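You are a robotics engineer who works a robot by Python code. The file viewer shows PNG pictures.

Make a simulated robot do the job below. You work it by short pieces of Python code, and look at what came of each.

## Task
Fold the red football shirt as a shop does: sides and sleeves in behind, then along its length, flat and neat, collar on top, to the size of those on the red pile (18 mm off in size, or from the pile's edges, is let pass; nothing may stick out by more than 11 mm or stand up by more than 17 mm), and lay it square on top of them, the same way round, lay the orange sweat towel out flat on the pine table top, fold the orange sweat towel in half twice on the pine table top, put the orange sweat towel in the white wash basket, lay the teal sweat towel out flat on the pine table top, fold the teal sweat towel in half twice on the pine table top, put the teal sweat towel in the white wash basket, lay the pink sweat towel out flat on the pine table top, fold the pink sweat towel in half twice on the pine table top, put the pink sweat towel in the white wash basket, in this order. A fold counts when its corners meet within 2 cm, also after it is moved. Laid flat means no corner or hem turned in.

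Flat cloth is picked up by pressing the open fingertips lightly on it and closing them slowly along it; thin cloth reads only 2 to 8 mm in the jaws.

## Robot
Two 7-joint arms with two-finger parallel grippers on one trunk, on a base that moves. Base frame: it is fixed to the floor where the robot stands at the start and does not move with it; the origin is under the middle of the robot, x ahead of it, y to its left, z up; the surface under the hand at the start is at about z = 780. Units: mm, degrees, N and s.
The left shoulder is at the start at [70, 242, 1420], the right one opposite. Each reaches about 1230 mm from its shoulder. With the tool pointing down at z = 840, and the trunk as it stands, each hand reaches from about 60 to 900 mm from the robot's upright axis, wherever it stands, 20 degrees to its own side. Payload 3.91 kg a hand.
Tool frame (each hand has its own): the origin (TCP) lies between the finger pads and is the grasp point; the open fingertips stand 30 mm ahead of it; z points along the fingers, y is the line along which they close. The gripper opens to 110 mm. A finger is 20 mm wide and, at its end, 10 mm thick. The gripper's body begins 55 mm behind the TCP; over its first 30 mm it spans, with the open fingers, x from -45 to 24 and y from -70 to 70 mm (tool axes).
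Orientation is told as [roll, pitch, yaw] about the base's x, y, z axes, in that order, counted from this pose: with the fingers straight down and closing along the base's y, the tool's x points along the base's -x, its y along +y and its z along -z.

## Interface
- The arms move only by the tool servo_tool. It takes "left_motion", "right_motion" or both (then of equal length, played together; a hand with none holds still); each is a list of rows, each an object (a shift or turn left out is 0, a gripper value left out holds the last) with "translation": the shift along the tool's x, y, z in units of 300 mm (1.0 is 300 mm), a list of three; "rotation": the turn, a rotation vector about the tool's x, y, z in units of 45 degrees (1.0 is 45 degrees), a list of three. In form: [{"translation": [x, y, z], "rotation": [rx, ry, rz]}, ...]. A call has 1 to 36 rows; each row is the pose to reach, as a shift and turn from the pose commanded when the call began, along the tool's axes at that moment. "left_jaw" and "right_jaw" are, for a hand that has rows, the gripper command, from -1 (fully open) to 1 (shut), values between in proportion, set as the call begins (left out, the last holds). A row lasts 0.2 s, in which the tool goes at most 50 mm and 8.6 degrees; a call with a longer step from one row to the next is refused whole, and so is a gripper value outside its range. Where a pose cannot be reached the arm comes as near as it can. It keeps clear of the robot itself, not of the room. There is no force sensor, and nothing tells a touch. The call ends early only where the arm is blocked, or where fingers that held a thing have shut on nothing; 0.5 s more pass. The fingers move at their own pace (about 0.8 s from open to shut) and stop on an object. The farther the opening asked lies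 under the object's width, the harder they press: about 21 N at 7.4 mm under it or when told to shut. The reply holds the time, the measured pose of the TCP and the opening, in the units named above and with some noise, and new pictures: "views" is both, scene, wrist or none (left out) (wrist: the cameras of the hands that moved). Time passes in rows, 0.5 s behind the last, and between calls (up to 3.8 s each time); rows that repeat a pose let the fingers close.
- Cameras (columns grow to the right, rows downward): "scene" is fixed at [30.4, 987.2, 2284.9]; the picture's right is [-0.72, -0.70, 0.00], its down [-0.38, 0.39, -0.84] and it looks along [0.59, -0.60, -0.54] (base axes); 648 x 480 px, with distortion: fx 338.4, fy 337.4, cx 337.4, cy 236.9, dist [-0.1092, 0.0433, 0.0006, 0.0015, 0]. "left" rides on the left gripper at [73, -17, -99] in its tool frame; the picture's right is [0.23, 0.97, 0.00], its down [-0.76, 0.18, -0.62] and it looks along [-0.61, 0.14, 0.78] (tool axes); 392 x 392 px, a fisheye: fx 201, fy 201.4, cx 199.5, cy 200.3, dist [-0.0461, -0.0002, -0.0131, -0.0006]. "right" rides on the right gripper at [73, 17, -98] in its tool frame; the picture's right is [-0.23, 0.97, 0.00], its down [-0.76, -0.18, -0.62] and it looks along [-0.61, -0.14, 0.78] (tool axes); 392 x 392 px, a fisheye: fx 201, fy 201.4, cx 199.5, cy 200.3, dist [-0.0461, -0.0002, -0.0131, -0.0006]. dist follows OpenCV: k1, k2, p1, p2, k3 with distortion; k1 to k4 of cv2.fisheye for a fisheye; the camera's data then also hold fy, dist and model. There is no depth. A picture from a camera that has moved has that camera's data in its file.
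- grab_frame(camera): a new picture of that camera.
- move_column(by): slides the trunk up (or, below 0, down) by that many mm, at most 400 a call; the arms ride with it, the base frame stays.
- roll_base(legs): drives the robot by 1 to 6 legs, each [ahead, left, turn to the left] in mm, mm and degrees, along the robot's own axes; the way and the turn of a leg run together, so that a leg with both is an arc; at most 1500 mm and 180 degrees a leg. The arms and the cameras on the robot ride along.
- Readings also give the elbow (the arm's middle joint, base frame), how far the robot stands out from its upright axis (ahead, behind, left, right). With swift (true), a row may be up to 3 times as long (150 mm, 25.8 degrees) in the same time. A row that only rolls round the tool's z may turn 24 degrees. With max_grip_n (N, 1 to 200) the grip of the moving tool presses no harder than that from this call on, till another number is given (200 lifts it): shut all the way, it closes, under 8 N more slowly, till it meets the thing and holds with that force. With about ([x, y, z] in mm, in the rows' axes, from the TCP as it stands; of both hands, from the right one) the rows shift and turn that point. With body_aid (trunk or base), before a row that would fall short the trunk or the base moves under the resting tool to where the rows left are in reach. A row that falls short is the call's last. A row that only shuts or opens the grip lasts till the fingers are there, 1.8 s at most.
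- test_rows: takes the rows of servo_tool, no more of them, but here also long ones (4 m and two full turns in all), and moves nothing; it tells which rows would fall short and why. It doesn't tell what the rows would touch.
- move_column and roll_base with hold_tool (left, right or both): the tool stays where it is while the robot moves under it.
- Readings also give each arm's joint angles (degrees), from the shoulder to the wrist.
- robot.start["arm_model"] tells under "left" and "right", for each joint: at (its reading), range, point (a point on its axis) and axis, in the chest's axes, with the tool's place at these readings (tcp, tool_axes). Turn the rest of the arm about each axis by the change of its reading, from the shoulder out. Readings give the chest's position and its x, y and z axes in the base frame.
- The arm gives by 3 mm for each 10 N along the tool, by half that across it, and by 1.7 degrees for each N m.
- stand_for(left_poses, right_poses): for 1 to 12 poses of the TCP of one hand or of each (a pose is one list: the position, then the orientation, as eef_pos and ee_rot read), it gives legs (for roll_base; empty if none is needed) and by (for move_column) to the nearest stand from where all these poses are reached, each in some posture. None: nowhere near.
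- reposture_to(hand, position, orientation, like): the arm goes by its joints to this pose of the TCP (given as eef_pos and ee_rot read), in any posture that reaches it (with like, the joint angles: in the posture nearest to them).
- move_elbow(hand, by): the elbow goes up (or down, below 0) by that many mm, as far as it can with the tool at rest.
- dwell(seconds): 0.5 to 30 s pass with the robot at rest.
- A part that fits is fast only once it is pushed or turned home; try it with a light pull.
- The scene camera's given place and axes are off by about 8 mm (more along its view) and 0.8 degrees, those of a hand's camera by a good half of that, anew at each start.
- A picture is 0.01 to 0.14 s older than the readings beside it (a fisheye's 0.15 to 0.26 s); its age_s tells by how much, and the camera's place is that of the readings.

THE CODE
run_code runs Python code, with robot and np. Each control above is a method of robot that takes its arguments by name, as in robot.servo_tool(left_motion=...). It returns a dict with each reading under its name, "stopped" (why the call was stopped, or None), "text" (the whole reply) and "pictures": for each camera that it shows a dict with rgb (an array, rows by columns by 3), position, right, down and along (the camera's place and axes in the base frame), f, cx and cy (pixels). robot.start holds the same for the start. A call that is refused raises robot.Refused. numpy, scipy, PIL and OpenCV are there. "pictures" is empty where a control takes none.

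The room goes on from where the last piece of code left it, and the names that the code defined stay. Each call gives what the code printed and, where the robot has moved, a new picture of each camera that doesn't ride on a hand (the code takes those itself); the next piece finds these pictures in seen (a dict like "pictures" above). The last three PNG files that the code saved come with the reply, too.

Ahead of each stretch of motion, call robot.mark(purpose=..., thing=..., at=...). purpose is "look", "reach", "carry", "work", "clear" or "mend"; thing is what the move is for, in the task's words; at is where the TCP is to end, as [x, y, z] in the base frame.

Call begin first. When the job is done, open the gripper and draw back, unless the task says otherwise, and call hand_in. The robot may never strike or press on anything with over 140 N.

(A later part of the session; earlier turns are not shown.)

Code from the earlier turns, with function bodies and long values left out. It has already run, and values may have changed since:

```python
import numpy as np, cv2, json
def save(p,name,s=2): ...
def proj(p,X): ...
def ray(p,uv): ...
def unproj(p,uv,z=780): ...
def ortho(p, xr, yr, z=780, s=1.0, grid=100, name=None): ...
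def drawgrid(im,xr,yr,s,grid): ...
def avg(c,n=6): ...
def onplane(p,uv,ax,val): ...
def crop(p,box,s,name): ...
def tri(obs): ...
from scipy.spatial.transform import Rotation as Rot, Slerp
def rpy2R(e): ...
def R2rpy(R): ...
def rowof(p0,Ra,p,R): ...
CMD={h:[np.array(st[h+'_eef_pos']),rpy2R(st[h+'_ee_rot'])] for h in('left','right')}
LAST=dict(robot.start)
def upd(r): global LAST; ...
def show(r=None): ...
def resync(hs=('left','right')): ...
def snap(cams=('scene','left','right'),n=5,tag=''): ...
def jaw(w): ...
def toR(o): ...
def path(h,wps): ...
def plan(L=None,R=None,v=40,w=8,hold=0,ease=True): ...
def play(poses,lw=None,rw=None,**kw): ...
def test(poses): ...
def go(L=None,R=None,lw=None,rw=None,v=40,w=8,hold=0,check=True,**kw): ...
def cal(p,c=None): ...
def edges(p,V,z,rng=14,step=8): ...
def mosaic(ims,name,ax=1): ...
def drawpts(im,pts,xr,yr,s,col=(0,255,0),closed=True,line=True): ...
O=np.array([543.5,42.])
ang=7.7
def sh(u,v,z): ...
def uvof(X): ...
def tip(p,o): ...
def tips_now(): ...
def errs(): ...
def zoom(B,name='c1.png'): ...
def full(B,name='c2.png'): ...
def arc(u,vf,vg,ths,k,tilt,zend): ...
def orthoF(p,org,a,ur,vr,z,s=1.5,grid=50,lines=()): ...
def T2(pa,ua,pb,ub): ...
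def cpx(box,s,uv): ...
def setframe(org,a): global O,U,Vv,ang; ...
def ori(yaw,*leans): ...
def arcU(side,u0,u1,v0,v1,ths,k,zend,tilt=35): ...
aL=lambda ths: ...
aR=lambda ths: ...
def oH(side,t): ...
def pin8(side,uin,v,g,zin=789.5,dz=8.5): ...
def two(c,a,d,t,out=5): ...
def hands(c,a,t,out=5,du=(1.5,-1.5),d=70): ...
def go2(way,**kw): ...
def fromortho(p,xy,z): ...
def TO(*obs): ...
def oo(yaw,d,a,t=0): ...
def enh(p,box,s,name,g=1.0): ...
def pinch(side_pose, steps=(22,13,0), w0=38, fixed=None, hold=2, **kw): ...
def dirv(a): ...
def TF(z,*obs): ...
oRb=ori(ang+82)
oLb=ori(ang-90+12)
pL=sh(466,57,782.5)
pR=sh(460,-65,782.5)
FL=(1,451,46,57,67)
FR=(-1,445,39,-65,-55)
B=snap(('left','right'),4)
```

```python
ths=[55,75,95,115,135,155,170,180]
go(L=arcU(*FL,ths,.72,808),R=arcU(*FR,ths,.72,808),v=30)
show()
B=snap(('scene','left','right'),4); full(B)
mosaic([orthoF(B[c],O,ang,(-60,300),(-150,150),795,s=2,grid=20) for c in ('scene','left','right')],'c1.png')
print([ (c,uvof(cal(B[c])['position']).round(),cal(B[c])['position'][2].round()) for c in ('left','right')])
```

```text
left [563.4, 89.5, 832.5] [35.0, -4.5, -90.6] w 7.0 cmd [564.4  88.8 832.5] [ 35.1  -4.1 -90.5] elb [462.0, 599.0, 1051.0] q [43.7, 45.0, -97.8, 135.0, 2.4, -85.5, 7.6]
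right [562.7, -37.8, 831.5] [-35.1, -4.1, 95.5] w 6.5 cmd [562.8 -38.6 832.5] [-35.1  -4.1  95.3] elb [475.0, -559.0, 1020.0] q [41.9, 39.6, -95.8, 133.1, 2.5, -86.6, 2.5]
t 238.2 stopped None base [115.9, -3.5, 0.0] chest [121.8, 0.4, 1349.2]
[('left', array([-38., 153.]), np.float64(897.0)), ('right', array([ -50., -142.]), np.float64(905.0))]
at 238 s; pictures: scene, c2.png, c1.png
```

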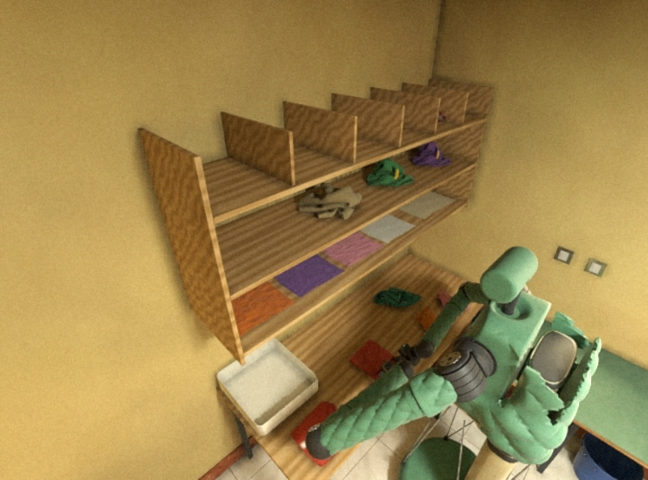

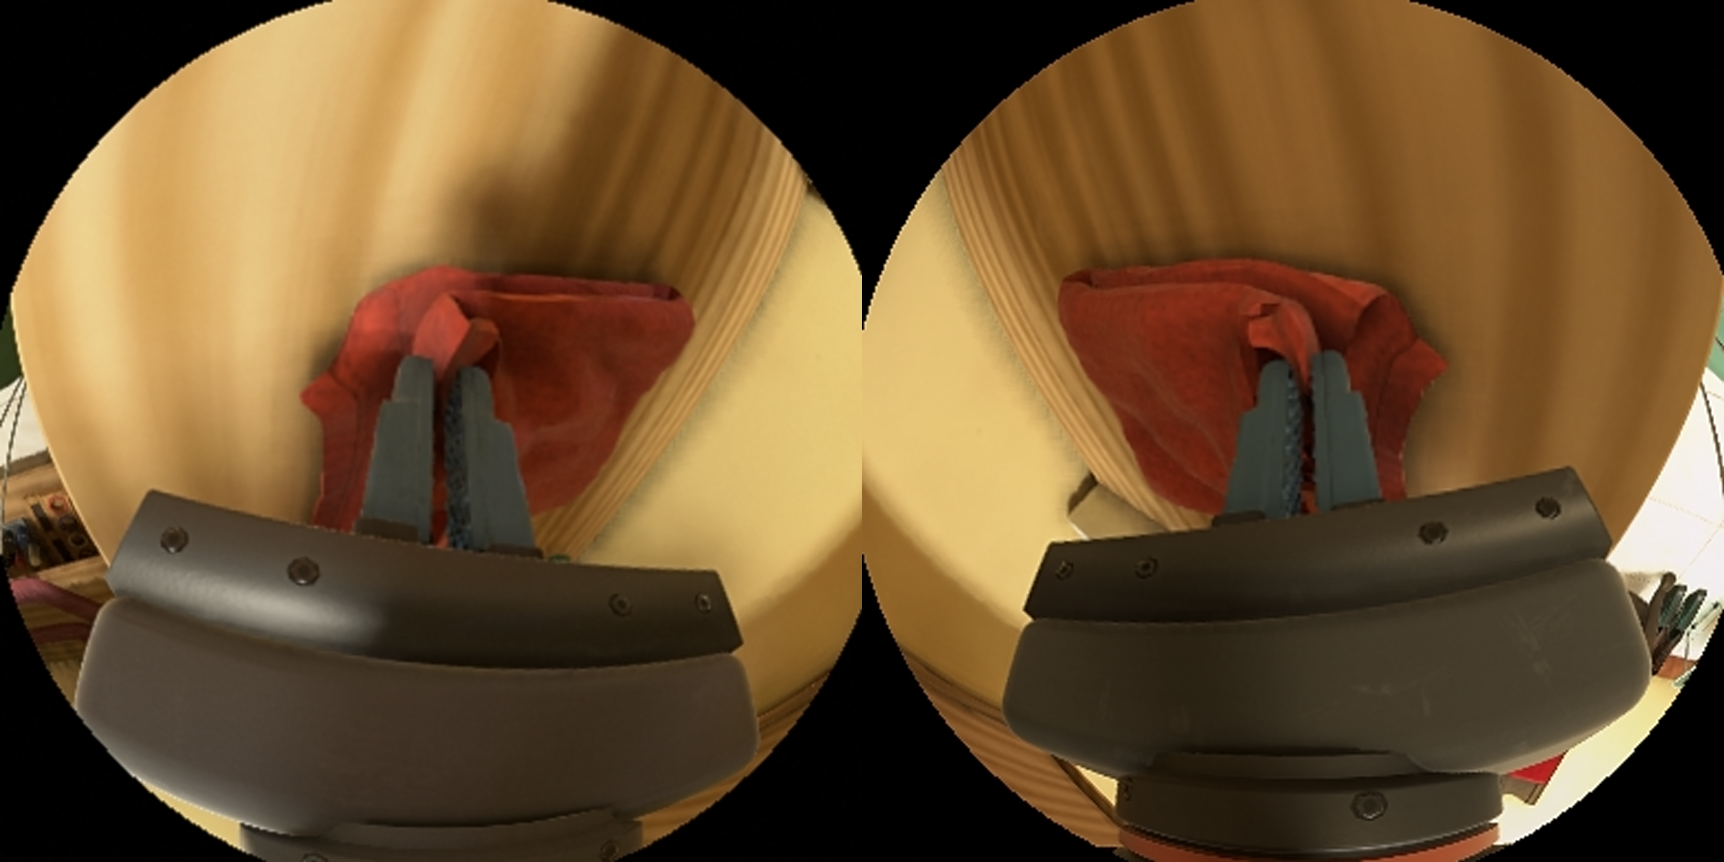

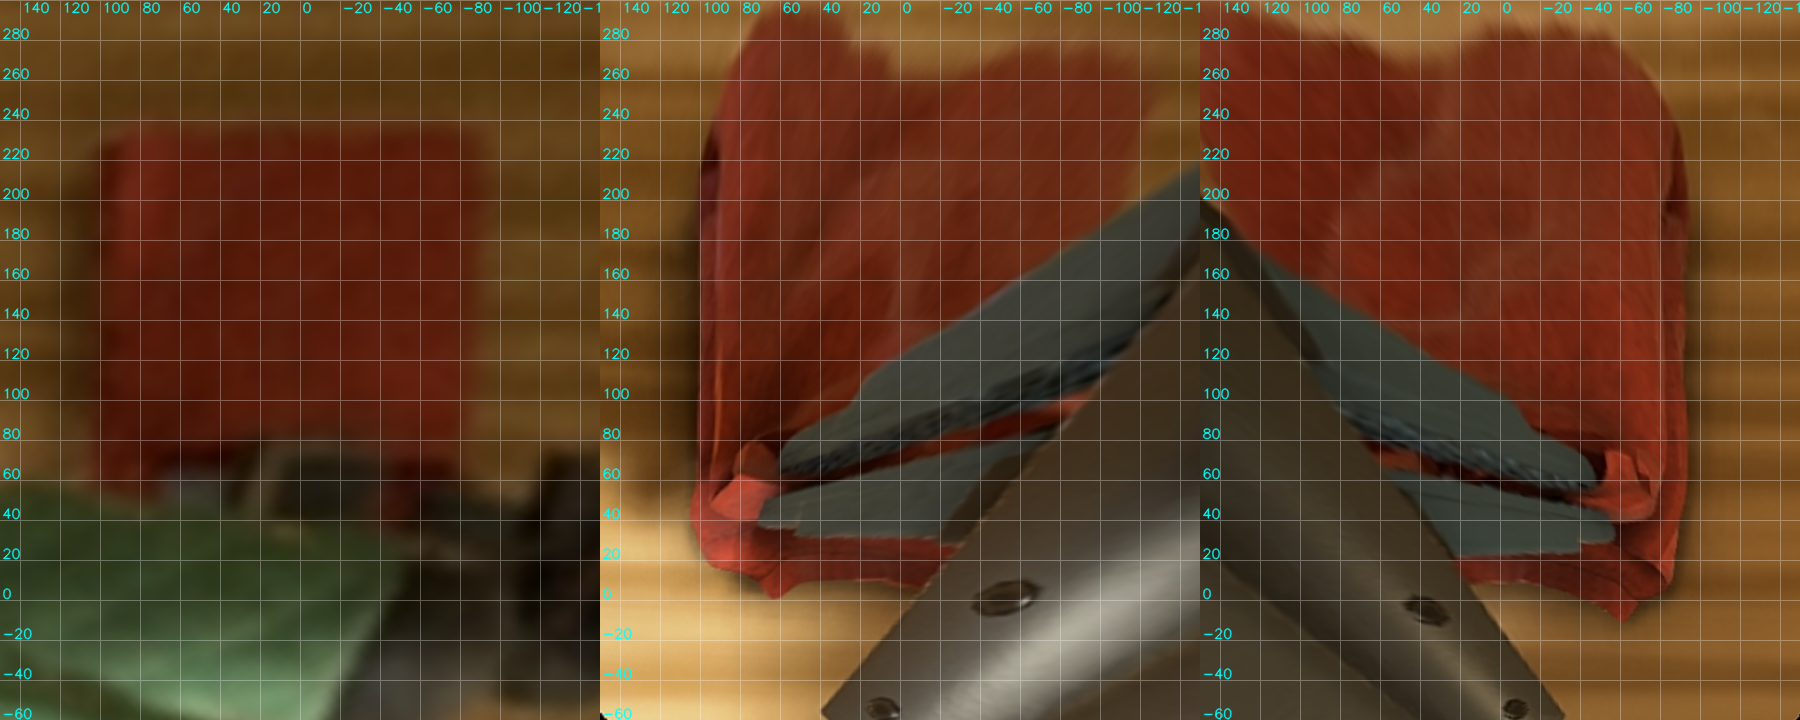

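```python
robot.mark(purpose='clear',thing='red football shirt, hem',at=list(sh(45,0,845)))
go(L=[tip(sh(44,67,811),oH(1,33)),tip(sh(46,67,813),oH(1,20)),tip(sh(50,67,814),oH(1,8))],
   R=[tip(sh(37,-55,811),oH(-1,33)),tip(sh(40,-55,813),oH(-1,20)),tip(sh(45,-55,814),oH(-1,8))],lw=48,rw=48,v=10,w=5.5)
show()
B=snap(('scene','left','right'),4); zoom(B,'c2.png')
mosaic([orthoF(B[c],O,ang,(-60,300),(-150,150),800,s=2,grid=20) for c in ('scene','left','right')],'c1.png')
```

```text
left [580.6, 91.3, 842.3] [7.9, -5.2, -88.3] w 48.1 cmd [581.4  89.5 843.6] [  8.   -5.  -88.3] elb [492.0, 602.0, 1087.0] q [49.6, 45.5, -90.7, 131.0, 40.9, -81.4, -0.2]
right [582.0, -37.4, 842.3] [-8.3, -4.8, 93.1] w 47.5 cmd [581.7 -37.9 843.6] [-8.  -5.  93.1] elb [508.0, -554.0, 1048.0] q [46.9, 39.0, -87.6, 128.8, 40.0, -85.8, -4.0]
t 240.8 stopped None base [115.9, -3.5, 0.0] chest [123.2, 0.7, 1349.2]
at 241 s; pictures: scene, c2.png, c1.png
```

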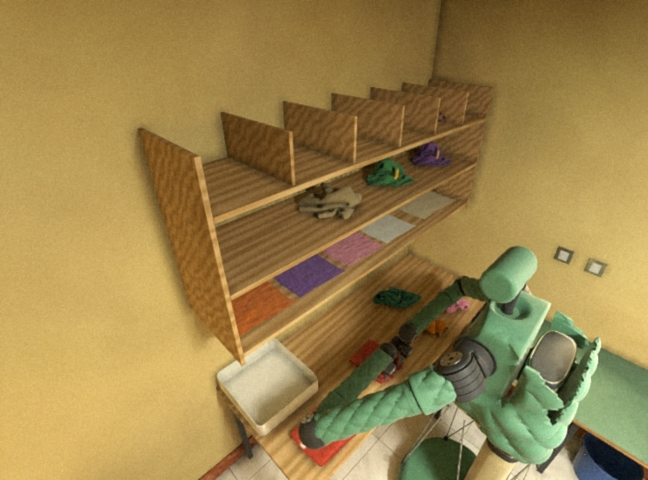

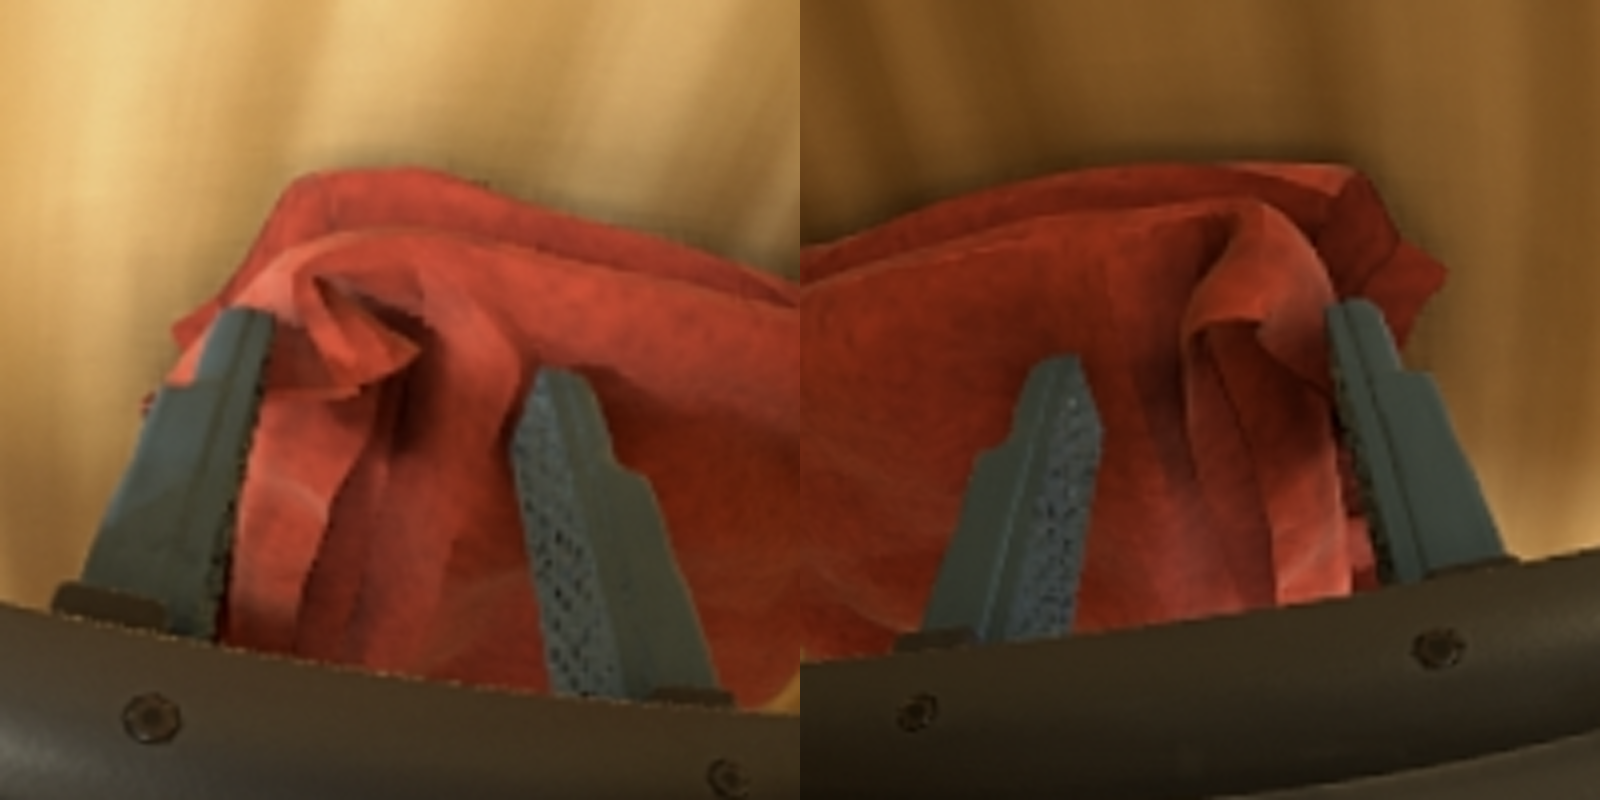

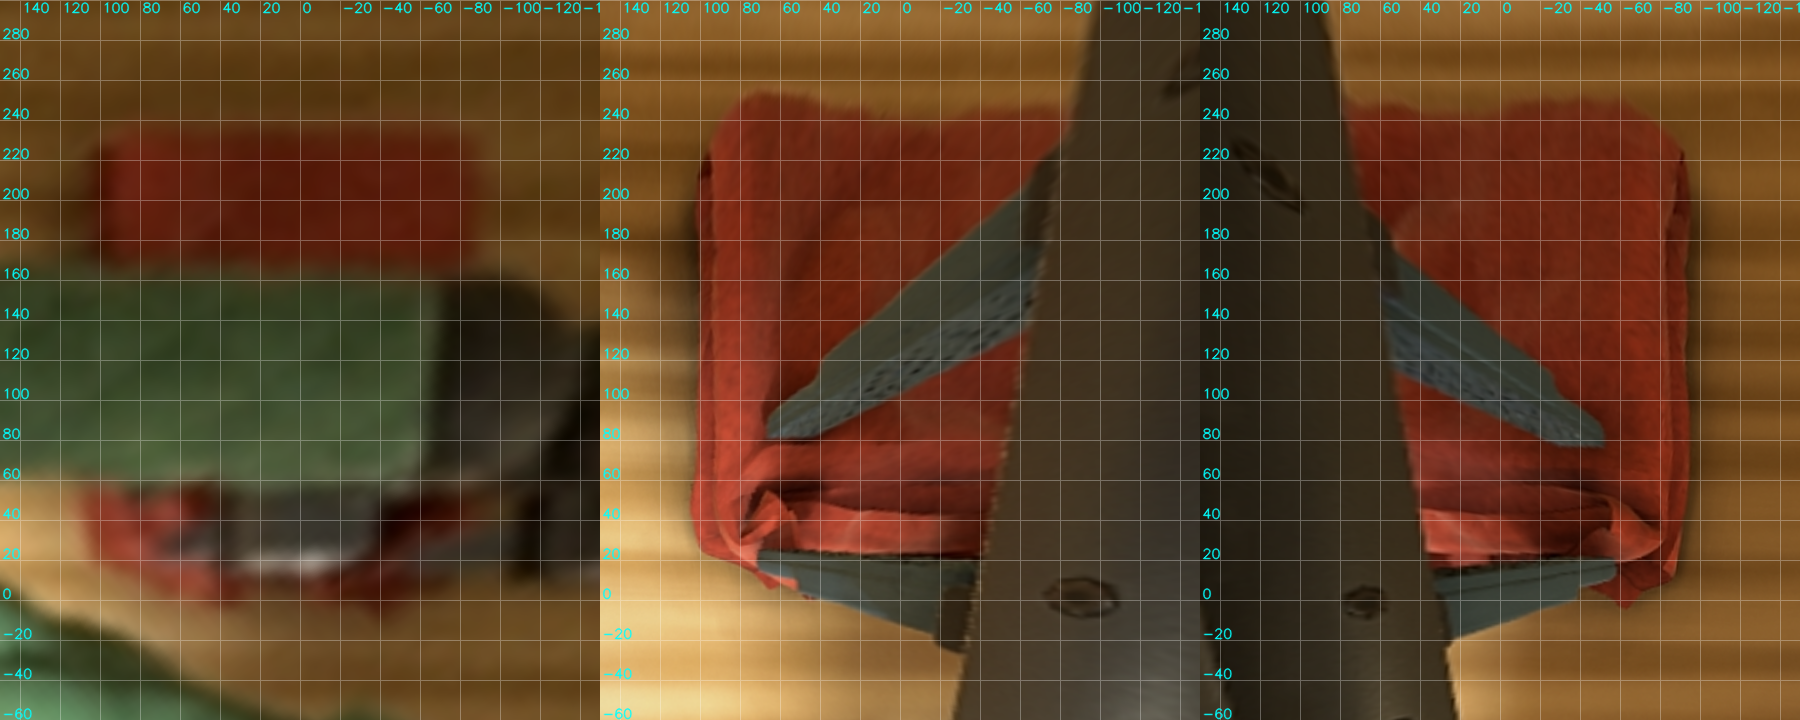

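```python
robot.mark(purpose='work',thing='red football shirt, hem',at=list(sh(-20,0,835)))
go(L=[tip(sh(30,64,807),oH(1,3)),tip(sh(5,64,804),oH(1,0)),tip(sh(-20,64,802),oH(1,0)),tip(sh(-30,64,812),oH(1,0)),tip(sh(-10,64,842),oH(1,0))],
   R=[tip(sh(26,-56,807),oH(-1,3)),tip(sh(1,-56,804),oH(-1,0)),tip(sh(-24,-56,802),oH(-1,0)),tip(sh(-34,-56,812),oH(-1,0)),tip(sh(-10,-56,842),oH(-1,0))],v=18)
show()
B=snap(('scene','left','right'),4); full(B,'c2.png')
mosaic([orthoF(B[c],O,ang,(-60,300),(-150,150),800,s=2,grid=20) for c in ('scene','left','right')],'c1.png')
```

```text
left [525.5, 85.4, 871.4] [0.0, -5.2, -87.6] w 48.1 cmd [525.7  84.1 871.9] [  0.   -5.  -87.6] elb [492.0, 602.0, 1086.0] q [49.4, 45.4, -90.0, 135.8, 48.7, -85.1, 2.8]
right [531.3, -40.9, 870.1] [-0.2, -5.0, 92.4] w 47.5 cmd [531.  -41.  871.9] [ 0.  -5.  92.4] elb [503.0, -558.0, 1046.0] q [46.1, 39.5, -86.1, 133.3, 48.2, -89.7, -1.6]
t 243.0 stopped None base [115.8, -3.5, 0.0] chest [123.1, 0.6, 1349.7]
at 243 s; pictures: scene, c2.png, c1.png
```

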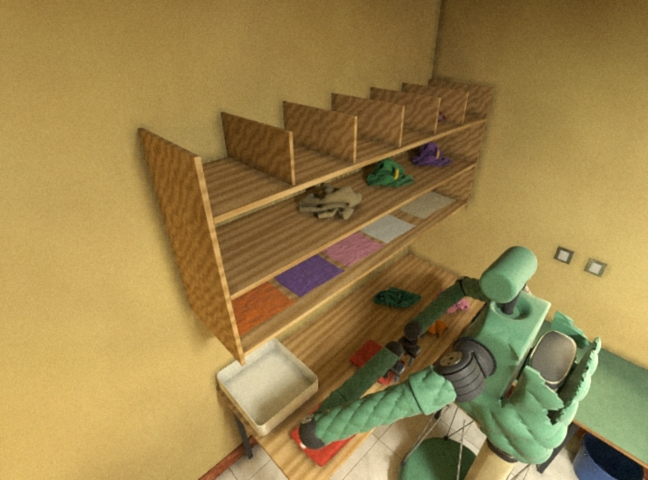

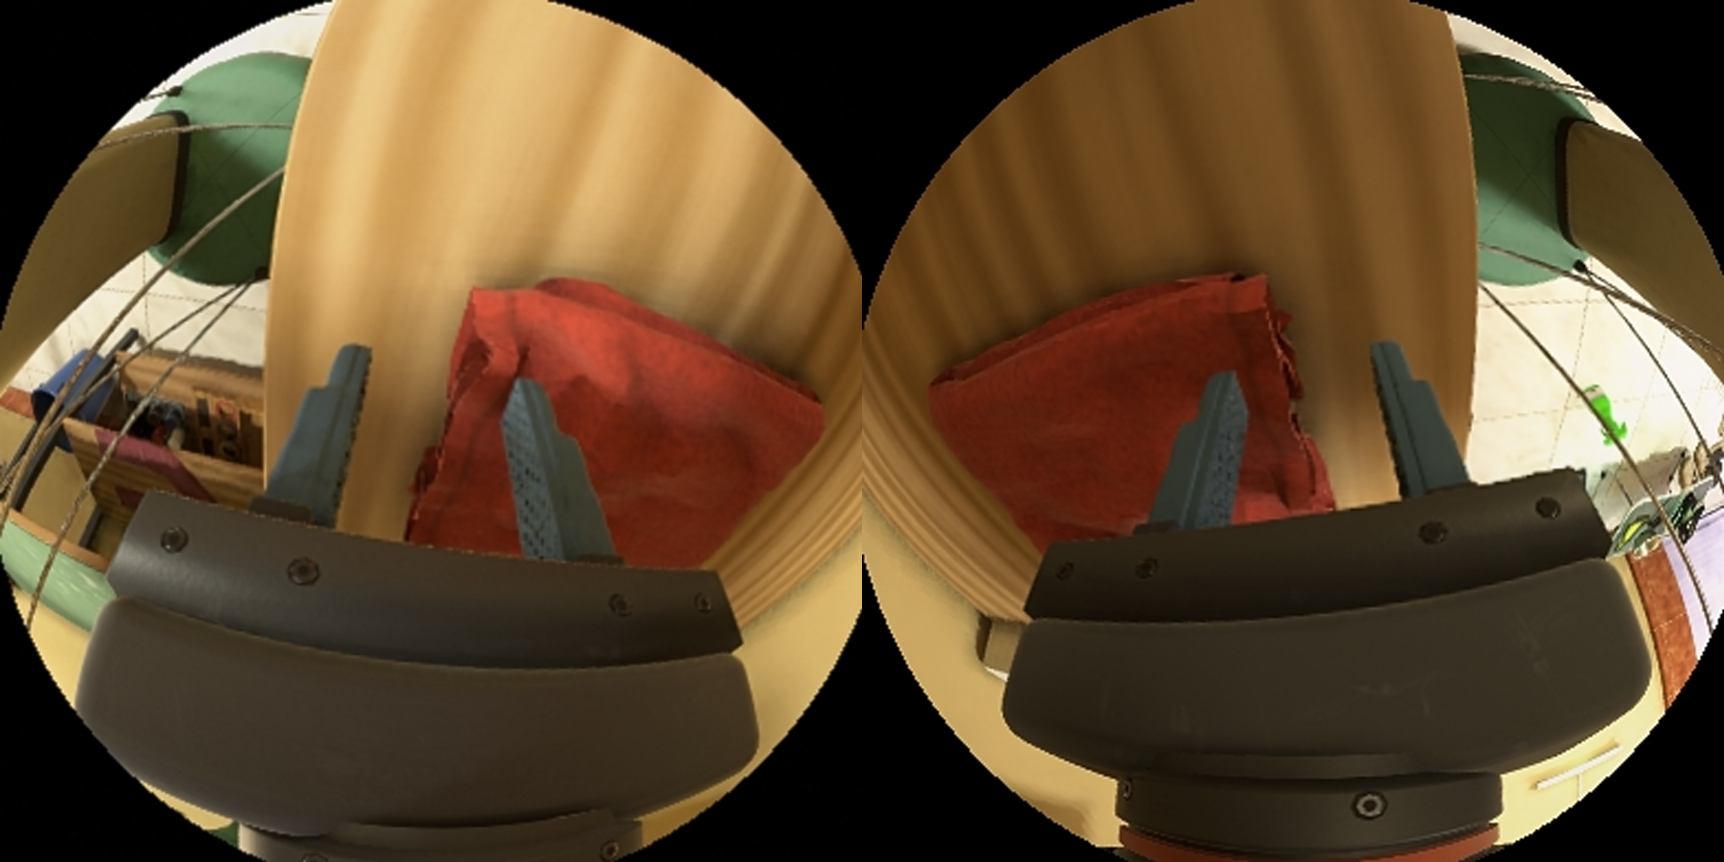

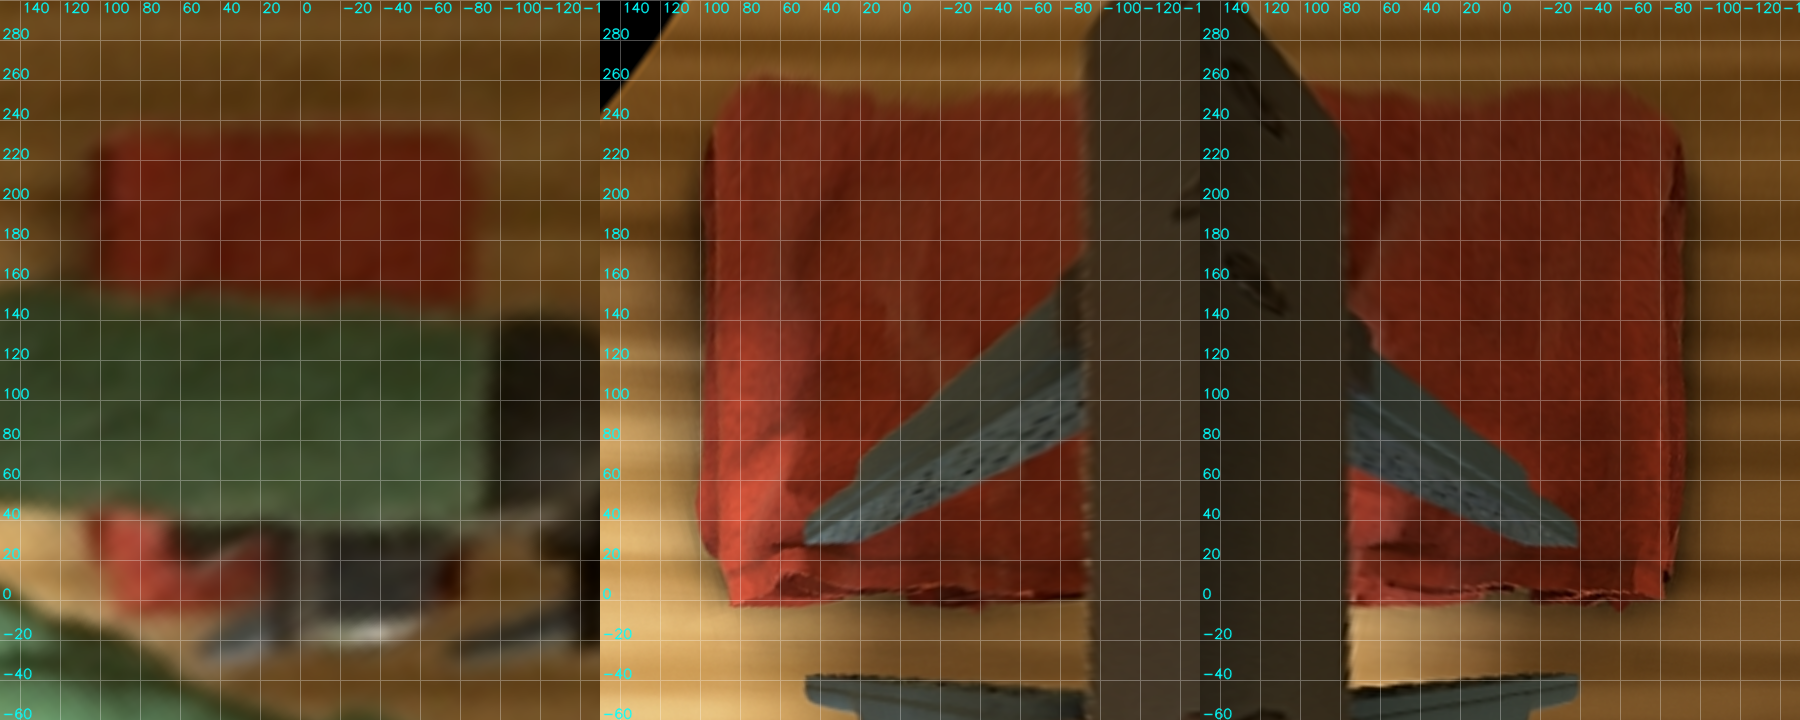

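```python
mosaic([orthoF(B[c],[0,0],0,(420,500),(-200,250),780,s=2.5,grid=10) for c in ('left','right')],'c1.png',0)
def R2e(R):
    return Rot.from_matrix(R@np.diag([-1,1,-1.]).T).as_euler('xyz',degrees=True)
print(R2e(rpy2R([10,20,30])))
def P6(w): return [float(x) for x in np.r_[w[0],R2e(w[1])]]
for t in (45,60,70,80):
    ws=[hands([447,25,780],0,t,d=72),hands([400,25,770],0,t,d=72),hands([640,25,792],0,0,d=62),hands([620,25,1020],0,0,d=72)]
    r=robot.stand_for(left_poses=[P6(w[0]) for w in ws],right_poses=[P6(w[1]) for w in ws])
    print(t,r['text'])
print(robot.start['arm_model']['left'])
```

```text
[10. 20. 30.]
45 legs: []
by: 0.0
60 legs: []
by: 0.0
70 legs: []
by: 0.0
80 legs: []
by: 0.0
{'at': [36.14, 52.16, -37.95, 95.49, 60.42, -96.51, 26.93], 'range': [[-66.0, 170.0], [-23.0, 147.0], [-147.0, 147.0], [2.0, 144.0], [-164.0, 164.0], [-115.0, 115.0], [-172.0, 172.0]], 'point': [[56.5, 153.3, 1.6], [56.5, 239.9, 1.7], [116.0, 368.2, -77.8], [289.0, 653.4, -260.5], [446.9, 609.2, -258.0], [746.7, 456.0, -214.7], [747.7, 456.2, -269.7]], 'axis': [[0.0, -1.0, -0.0018], [0.802, -0.0011, 0.5974], [-0.3665, -0.7906, 0.4906], [-0.1211, -0.4822, -0.8676], [-0.8832, 0.4513, -0.1275], [-0.4538, -0.891, -0.0103], [-0.0174, -0.0027, 0.9998]], 'slides': [False, False, False, False, False, False, False], 'tcp': [750.0, 456.5, -404.7], 'tool_axes': [[-0.9998, 0.0011, -0.0174], [0.001, 1.0, 0.0027], [0.0174, 0.0027, -0.9998]]}
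at 243 s; pictures: scene, c1.png
```

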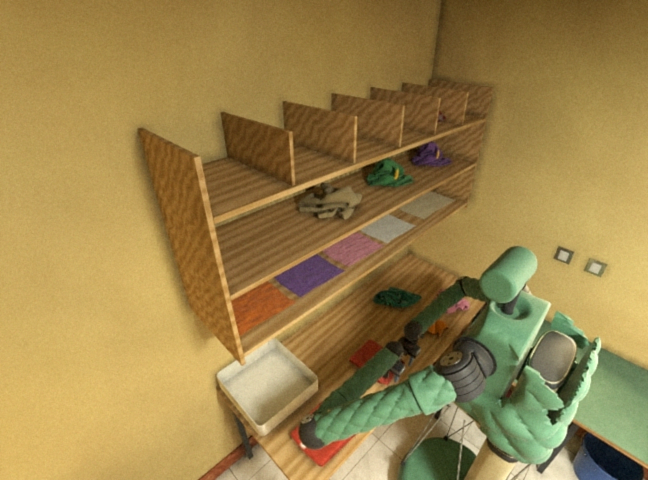

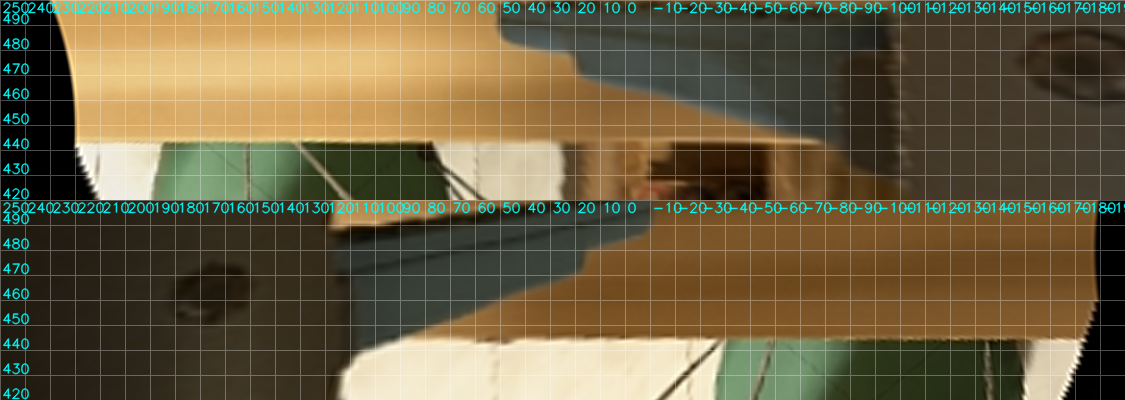

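```python
def tw(way):
    return robot.test_rows(left_motion=[rowof(*CMD['left'],*w[0]) for w in way],right_motion=[rowof(*CMD['right'],*w[1]) for w in way])['text']
cy=27
for t in (55,70):
    way=[two([637,cy,830],ang,62,0),two([637,cy,792],ang,62,0),two([490,cy,792],0,62,0),two([480,cy,835],0,66,10),two([400,cy,835],0,70,35),two([350,cy,785],0,72,t),two([400,cy,765],0,72,t),two([438,cy,785],0,72,t),two([470,cy,880],0,72,t*.7),two([540,cy,970],0,72,t*.3),two([610,cy,1020],0,72,0)]
    print(t,tw(way))
print({k:v for k,v in LAST.items() if k not in('pictures','text')})
```

```text
55 left hand would fall short: row 5, 6, 9, 10, 11 (row 5: joint 4 at its end (1 is at the shoulder); short by 71.0 mm and 19.0 degrees; another posture of the arm reaches the last pose; with body_aid the robot looks for a place from which the rows are in reach)
right hand would fall short: row 5, 9, 10, 11 (row 5: joint 4 at its end (1 is at the shoulder); short by 21.0 mm and 6.0 degrees; another posture of the arm reaches the last pose; with body_aid the robot looks for a place from which the rows are in reach)
70 left hand would fall short: row 5, 6, 9, 10, 11 (row 5: joint 4 at its end (1 is at the shoulder); short by 71.0 mm and 19.0 degrees; another posture of the arm reaches the last pose; with body_aid the robot looks for a place from which the rows are in reach)
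right hand would fall short: row 5, 9, 10, 11 (row 5: joint 4 at its end (1 is at the shoulder); short by 21.0 mm and 6.0 degrees; another posture of the arm reaches the last pose; with body_aid the robot looks for a place from which the rows are in reach)
{'stopped': None, 'time_s': 243.0, 'left_eef_pos': [525.5, 85.4, 871.4], 'left_ee_rot': [0.0, -5.2, -87.6], 'left_width': 48.1, 'left_joint angles': [49.4, 45.4, -90.0, 135.8, 48.7, -85.1, 2.8], 'left_elbow': [492.0, 602.0, 1086.0], 'right_eef_pos': [531.3, -40.9, 870.1], 'right_ee_rot': [-0.2, -5.0, 92.4], 'right_width': 47.5, 'right_joint angles': [46.1, 39.5, -86.1, 133.3, 48.2, -89.7, -1.6], 'right_elbow': [503.0, -558.0, 1046.0], "left joints allow a turn about the tool's z of": [210.0, -210.0], "right joints allow a turn about the tool's z of": [200.0, -210.0], 'trunk travel left (down, up)': [-795.0, 145.0], 'robot x, y, heading': [115.8, -3.5, 0.0], 'stands out': [500.0, 270.0, 680.0, 640.0], 'chest position': [123.1, 0.6, 1349.7], 'chest axes': [[1.0, 0.0001, -0.0073], [-0.0001, 1.0, -0.0005], [0.0073, 0.0005, 1.0]]}
at 243 s; pictures: scene
```

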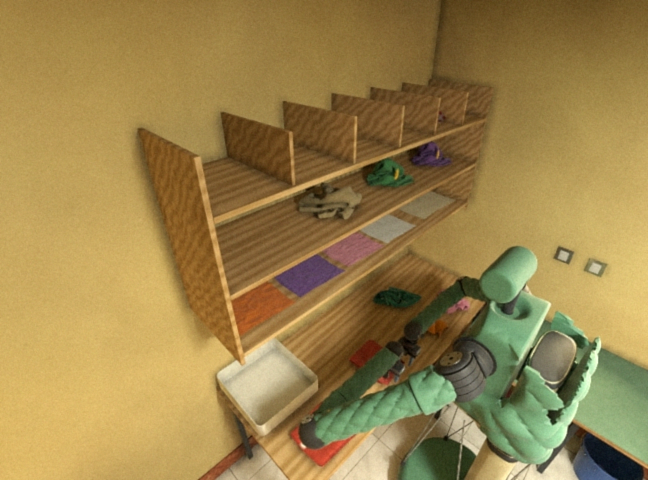

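```python
def tws(way,bx,by):
    d=np.array([bx-LAST['robot x, y, heading'][0],by-LAST['robot x, y, heading'][1],0])
    return robot.test_rows(left_motion=[rowof(*CMD['left'],w[0][0]-d,w[0][1]) for w in way],right_motion=[rowof(*CMD['right'],w[1][0]-d,w[1][1]) for w in way])['text']
def fullway(t,tl):
    return [two([637,cy,830],ang,62,0),two([637,cy,792],ang,62,0),two([490,cy,792],0,62,0),two([480,cy,835],0,66,10),two([400,cy,835],0,70,35),two([350,cy,785],0,72,t),two([400,cy,765],0,72,t),two([438,cy,785],0,72,t),two([470,cy,880],0,72,t*.7),two([540,cy,970],0,72,t*.3),two([610,cy,1020],0,72,0),
     two([600,170,1030],-22,72,0),two([590,320,1030],-45,72,0),two([587,470,1030],-67,72,0),two([585,605,1030],-88.5,72,0),two([585,600,995],-88.5,72,0),two([586,520,975],-88.5,72,-tl*.3),two([587,450,915],-88.5,72,-tl*.7),two([588,415,830],-88.5,72,-tl),two([589,340,860],-88.5,72,-tl)]
for bx,by in [(-60,150),(-60,250),(-120,150),(-120,250),(-120,350),(-180,250)]:
    for t,tl in [(65,45)]:
        print(bx,by,t,tl,tws(fullway(t,tl),bx,by).replace('; with body_aid the robot looks for a place from which the rows are in reach',''))
```

```text
-60 150 65 45 every row is in reach
-60 250 65 45 every row is in reach
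-120 150 65 45 every row is in reach
-120 250 65 45 every row is in reach
-120 350 65 45 every row is in reach
-180 250 65 45 every row is in reach
at 243 s; pictures: scene
```

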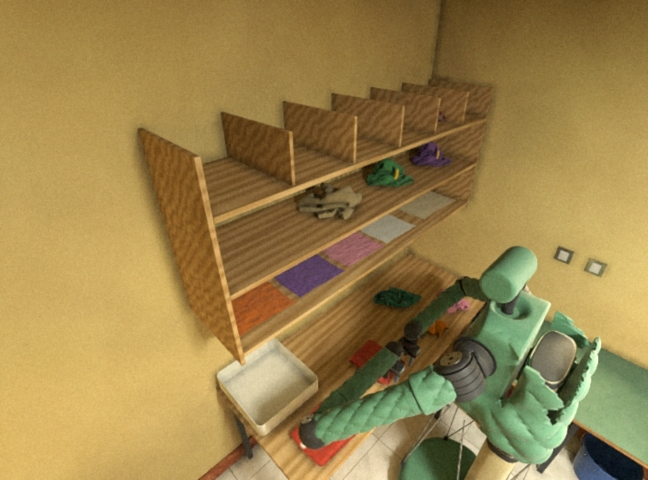

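```python
for bx,by in [(-90,200),(-90,280)]:
    for t,tl in [(75,55),(80,65),(70,60)]:
        print(bx,by,t,tl,tws(fullway(t,tl),bx,by).replace('; with body_aid the robot looks for a place from which the rows are in reach',''))
```

```text
-90 200 75 55 every row is in reach
-90 200 80 65 every row is in reach
-90 200 70 60 every row is in reach
-90 280 75 55 every row is in reach
-90 280 80 65 every row is in reach
-90 280 70 60 every row is in reach
at 243 s; pictures: scene
```

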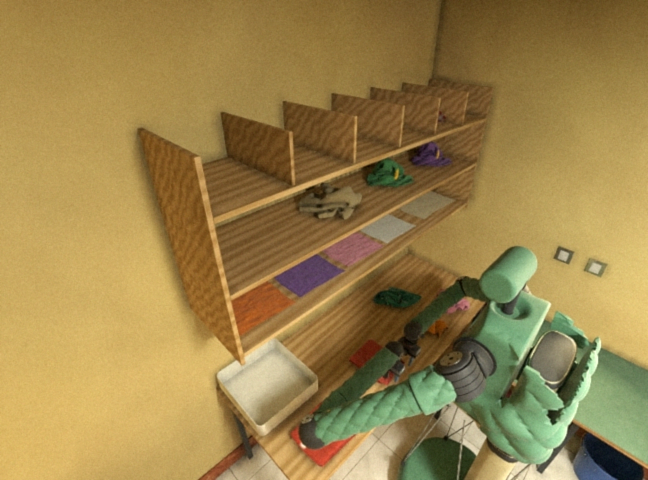

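```python
robot.mark(purpose='reach',thing='red football shirt, folded',at=[637,27,822])
r=upd(robot.roll_base(legs=[[-205,223,0]],hold_tool='both')); print(r['stopped']); resync(); show()
c0=sh(100,5,0)[:2]; print(c0)
go2([two([*(c0+[-25,0]),838],ang,61,0),two([*c0,818],ang,61,0),two([*c0,791.5],ang,61,0)],lw=30,rw=30,v=28,hold=1)
show()
Bp=snap(('left','right'),3)
robot.mark(purpose='carry',thing='red football shirt, folded',at=[490,22,822])
go2([two([*(c0+[-35,0]),791.5],ang-0.6,61,0)],v=12)
show()
B=snap(('scene','left','right'),3)
mosaic([orthoF(p,[0,0],0,(420,820),(-120,170),800,s=1.6,grid=20) for p in (Bp['left'],B['left'],Bp['right'],B['right'])],'c1.png'); full(B)
```

```text
None
left [521.3, 92.4, 870.6] [0.0, -5.1, -87.3] w 48.1 cmd [521.3  92.4 870.6] [ -0.   -5.1 -87.3] elb [416.0, 604.0, 1068.0] q [57.2, 17.9, -84.4, 103.0, 58.5, -86.7, -4.6]
right [528.5, -34.6, 869.3] [-0.1, -5.1, 92.6] w 47.5 cmd [528.5 -34.6 869.3] [-0.1 -5.1 92.6] elb [238.0, -450.0, 1165.0] q [53.5, 57.7, -79.1, 115.9, 66.1, -75.9, -34.2]
t 249.8 stopped None base [-94.0, 228.4, 0.2] chest [-84.4, 224.1, 1349.2]
[638.20290474  27.18317952]
left [635.9, 91.0, 822.6] [0.0, -5.1, -87.3] w 30.0 cmd [635.5  90.7 821.4] [  0.   -5.  -87.6] elb [429.0, 568.0, 1073.0] q [58.3, 14.0, -83.4, 85.4, 60.6, -80.9, -17.1]
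right [640.5, -36.0, 822.1] [-0.1, -5.3, 92.4] w 29.4 cmd [640.9 -36.4 821.4] [ 0.  -5.  92.4] elb [292.0, -400.0, 1139.0] q [55.2, 49.4, -78.9, 98.5, 68.6, -73.8, -43.4]
t 252.1 stopped None base [-93.9, 228.3, 0.2] chest [-83.5, 224.3, 1348.5]
left [601.5, 90.6, 822.3] [0.2, -5.0, -88.3] w 30.0 cmd [601.2  90.8 821.4] [  0.   -5.  -88.2] elb [421.0, 579.0, 1065.0] q [57.3, 15.2, -84.1, 90.0, 59.1, -81.7, -14.6]
right [605.9, -36.1, 822.5] [0.2, -5.1, 91.9] w 29.7 cmd [605.2 -36.4 821.4] [ 0.  -5.  91.8] elb [275.0, -414.0, 1140.0] q [53.8, 51.6, -79.0, 103.1, 67.2, -74.0, -40.2]
t 253.5 stopped None base [-93.9, 228.3, 0.2] chest [-83.8, 224.2, 1348.5]
at 253 s; pictures: scene, c1.png, c2.png
```

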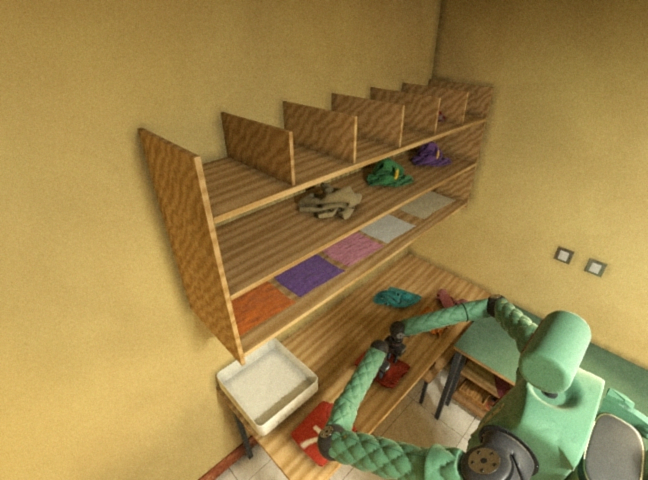

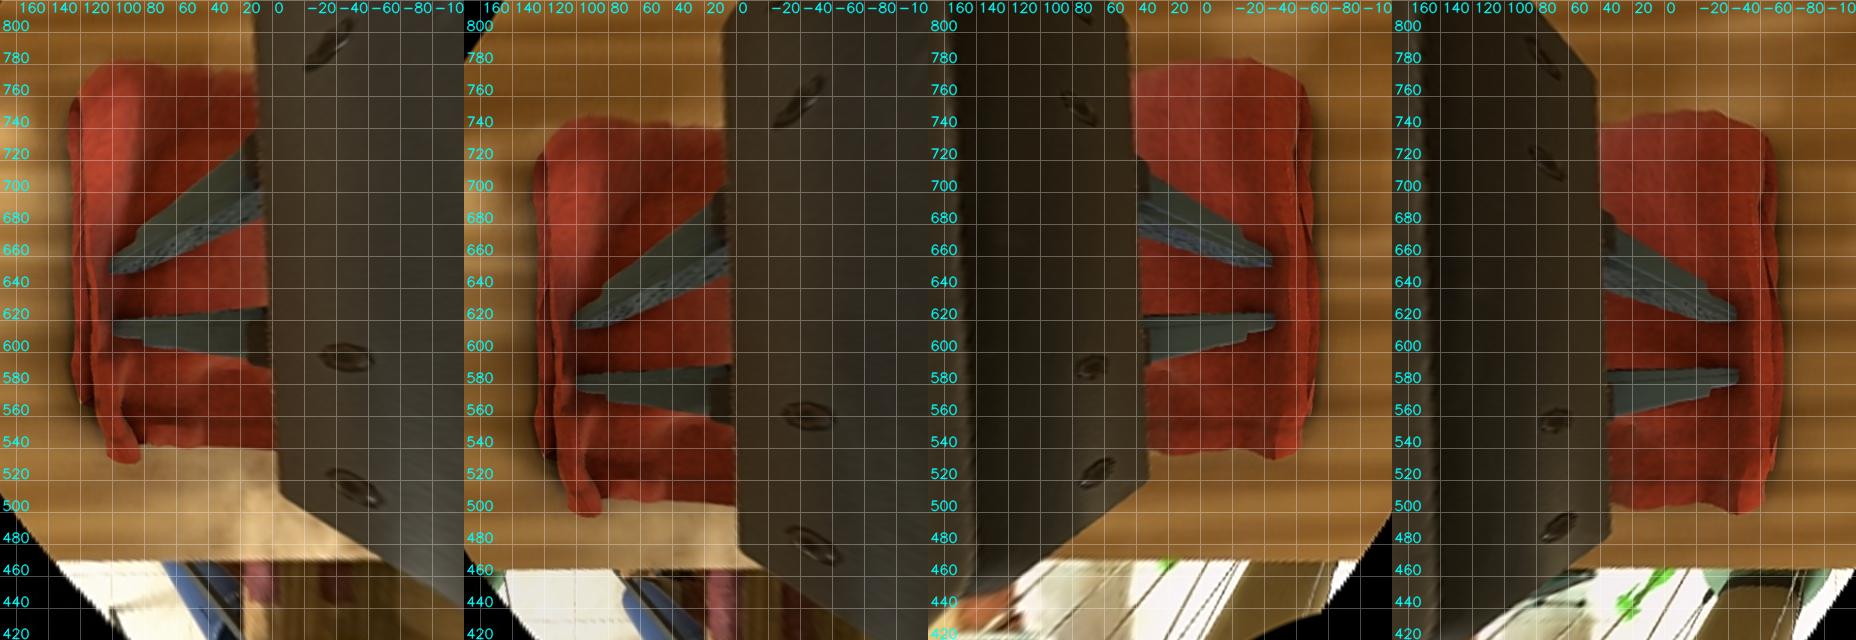

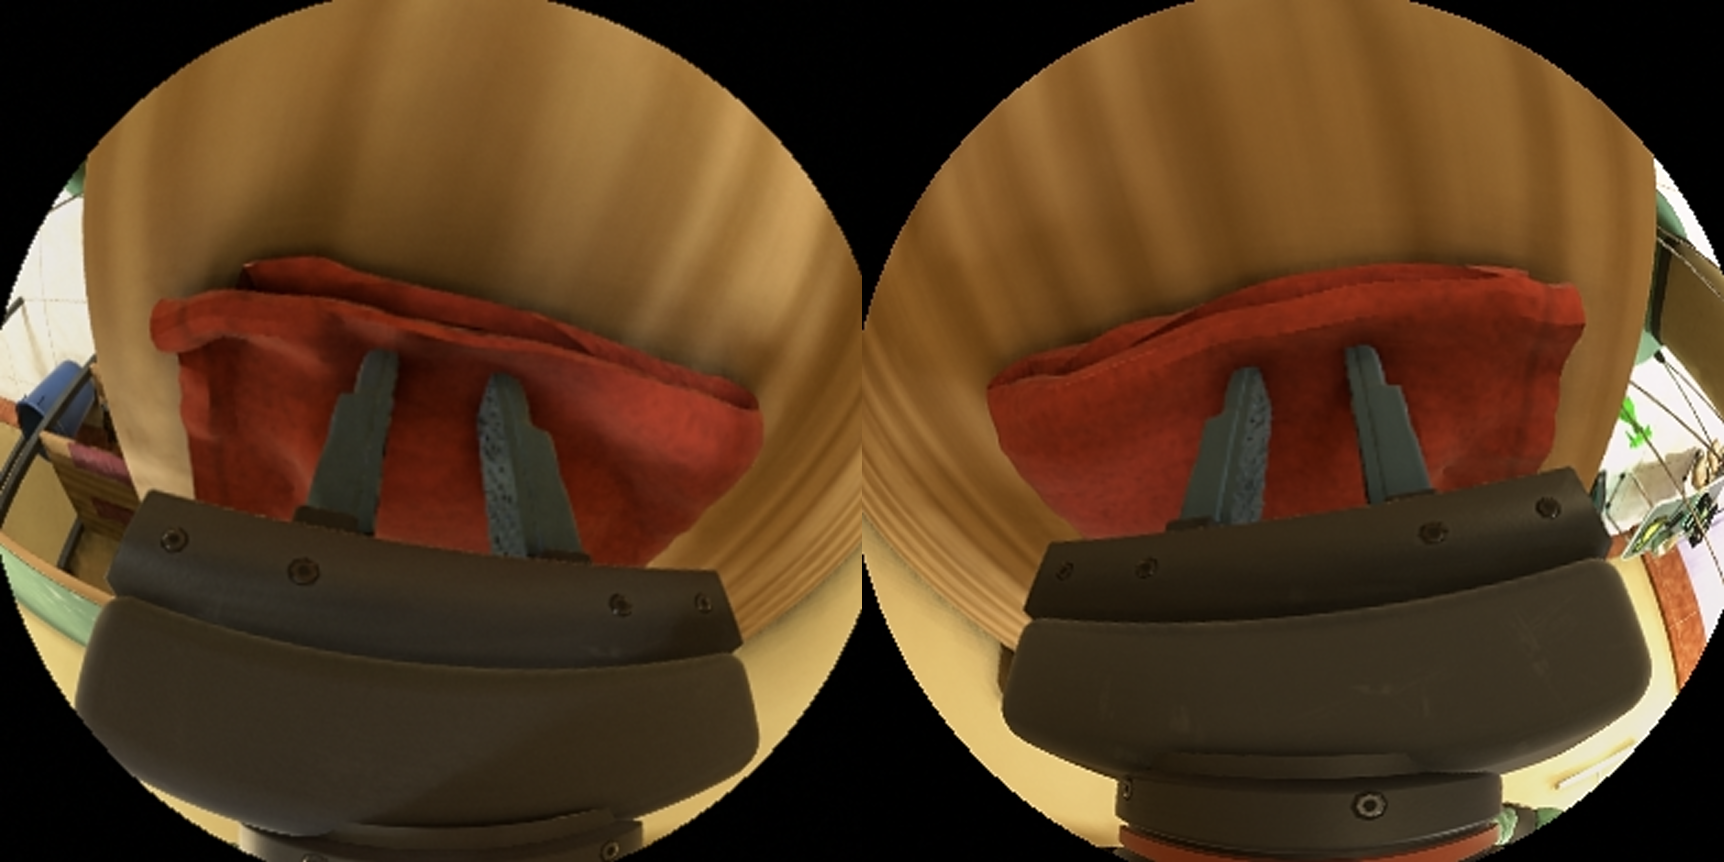

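```python
show(); print(c0, ang)
p=robot.grab_frame(camera='left'); print({k:v for k,v in p.items() if k in('time_s','left_eef_pos','right_eef_pos')})
```

```text
left [601.5, 90.6, 822.3] [0.2, -5.0, -88.3] w 30.0 cmd [601.2  90.8 821.4] [  0.   -5.  -88.2] elb [421.0, 579.0, 1065.0] q [57.3, 15.2, -84.1, 90.0, 59.1, -81.7, -14.6]
right [605.9, -36.1, 822.5] [0.2, -5.1, 91.9] w 29.7 cmd [605.2 -36.4 821.4] [ 0.  -5.  91.8] elb [275.0, -414.0, 1140.0] q [53.8, 51.6, -79.0, 103.1, 67.2, -74.0, -40.2]
t 253.5 stopped None base [-93.9, 228.3, 0.2] chest [-83.8, 224.2, 1348.5]
[638.20290474  27.18317952] 2.4
{}
at 253 s; pictures: none, as the robot has not moved
```

```python
go2([two([484,26,791.5],0,61,0)],v=16)
robot.mark(purpose='reach',thing='red football shirt, collar end',at=[410,26,790])
go2([two([483,26,825],0,62,0),two([440,26,852],0,66,15),two([375,26,845],0,70,42),two([345,26,800],0,73,72)],lw=64,rw=64,v=36,w=8.3)
show()
B=snap(('scene','left','right'),4); full(B); crop(B['scene'],(330,320,450,420),7,'c1.png')
```

```text
left [316.4, 103.6, 809.9] [72.3, -1.6, -94.8] w 64.0 cmd [316.6 101.6 809.2] [ 72.1  -1.5 -94.8] elb [355.0, 559.0, 976.0] q [47.6, 12.6, -119.7, 116.2, -32.6, -110.0, 18.3]
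right [316.0, -48.2, 810.5] [-72.2, -1.6, 94.8] w 63.7 cmd [316.6 -49.6 809.2] [-72.1  -1.5  94.8] elb [49.0, -495.0, 1110.1] q [16.6, 66.4, -88.2, 130.3, -59.1, -70.1, 21.8]
t 259.2 stopped None base [-93.9, 228.3, 0.2] chest [-89.4, 223.5, 1349.0]
at 259 s; pictures: scene, c2.png, c1.png
```

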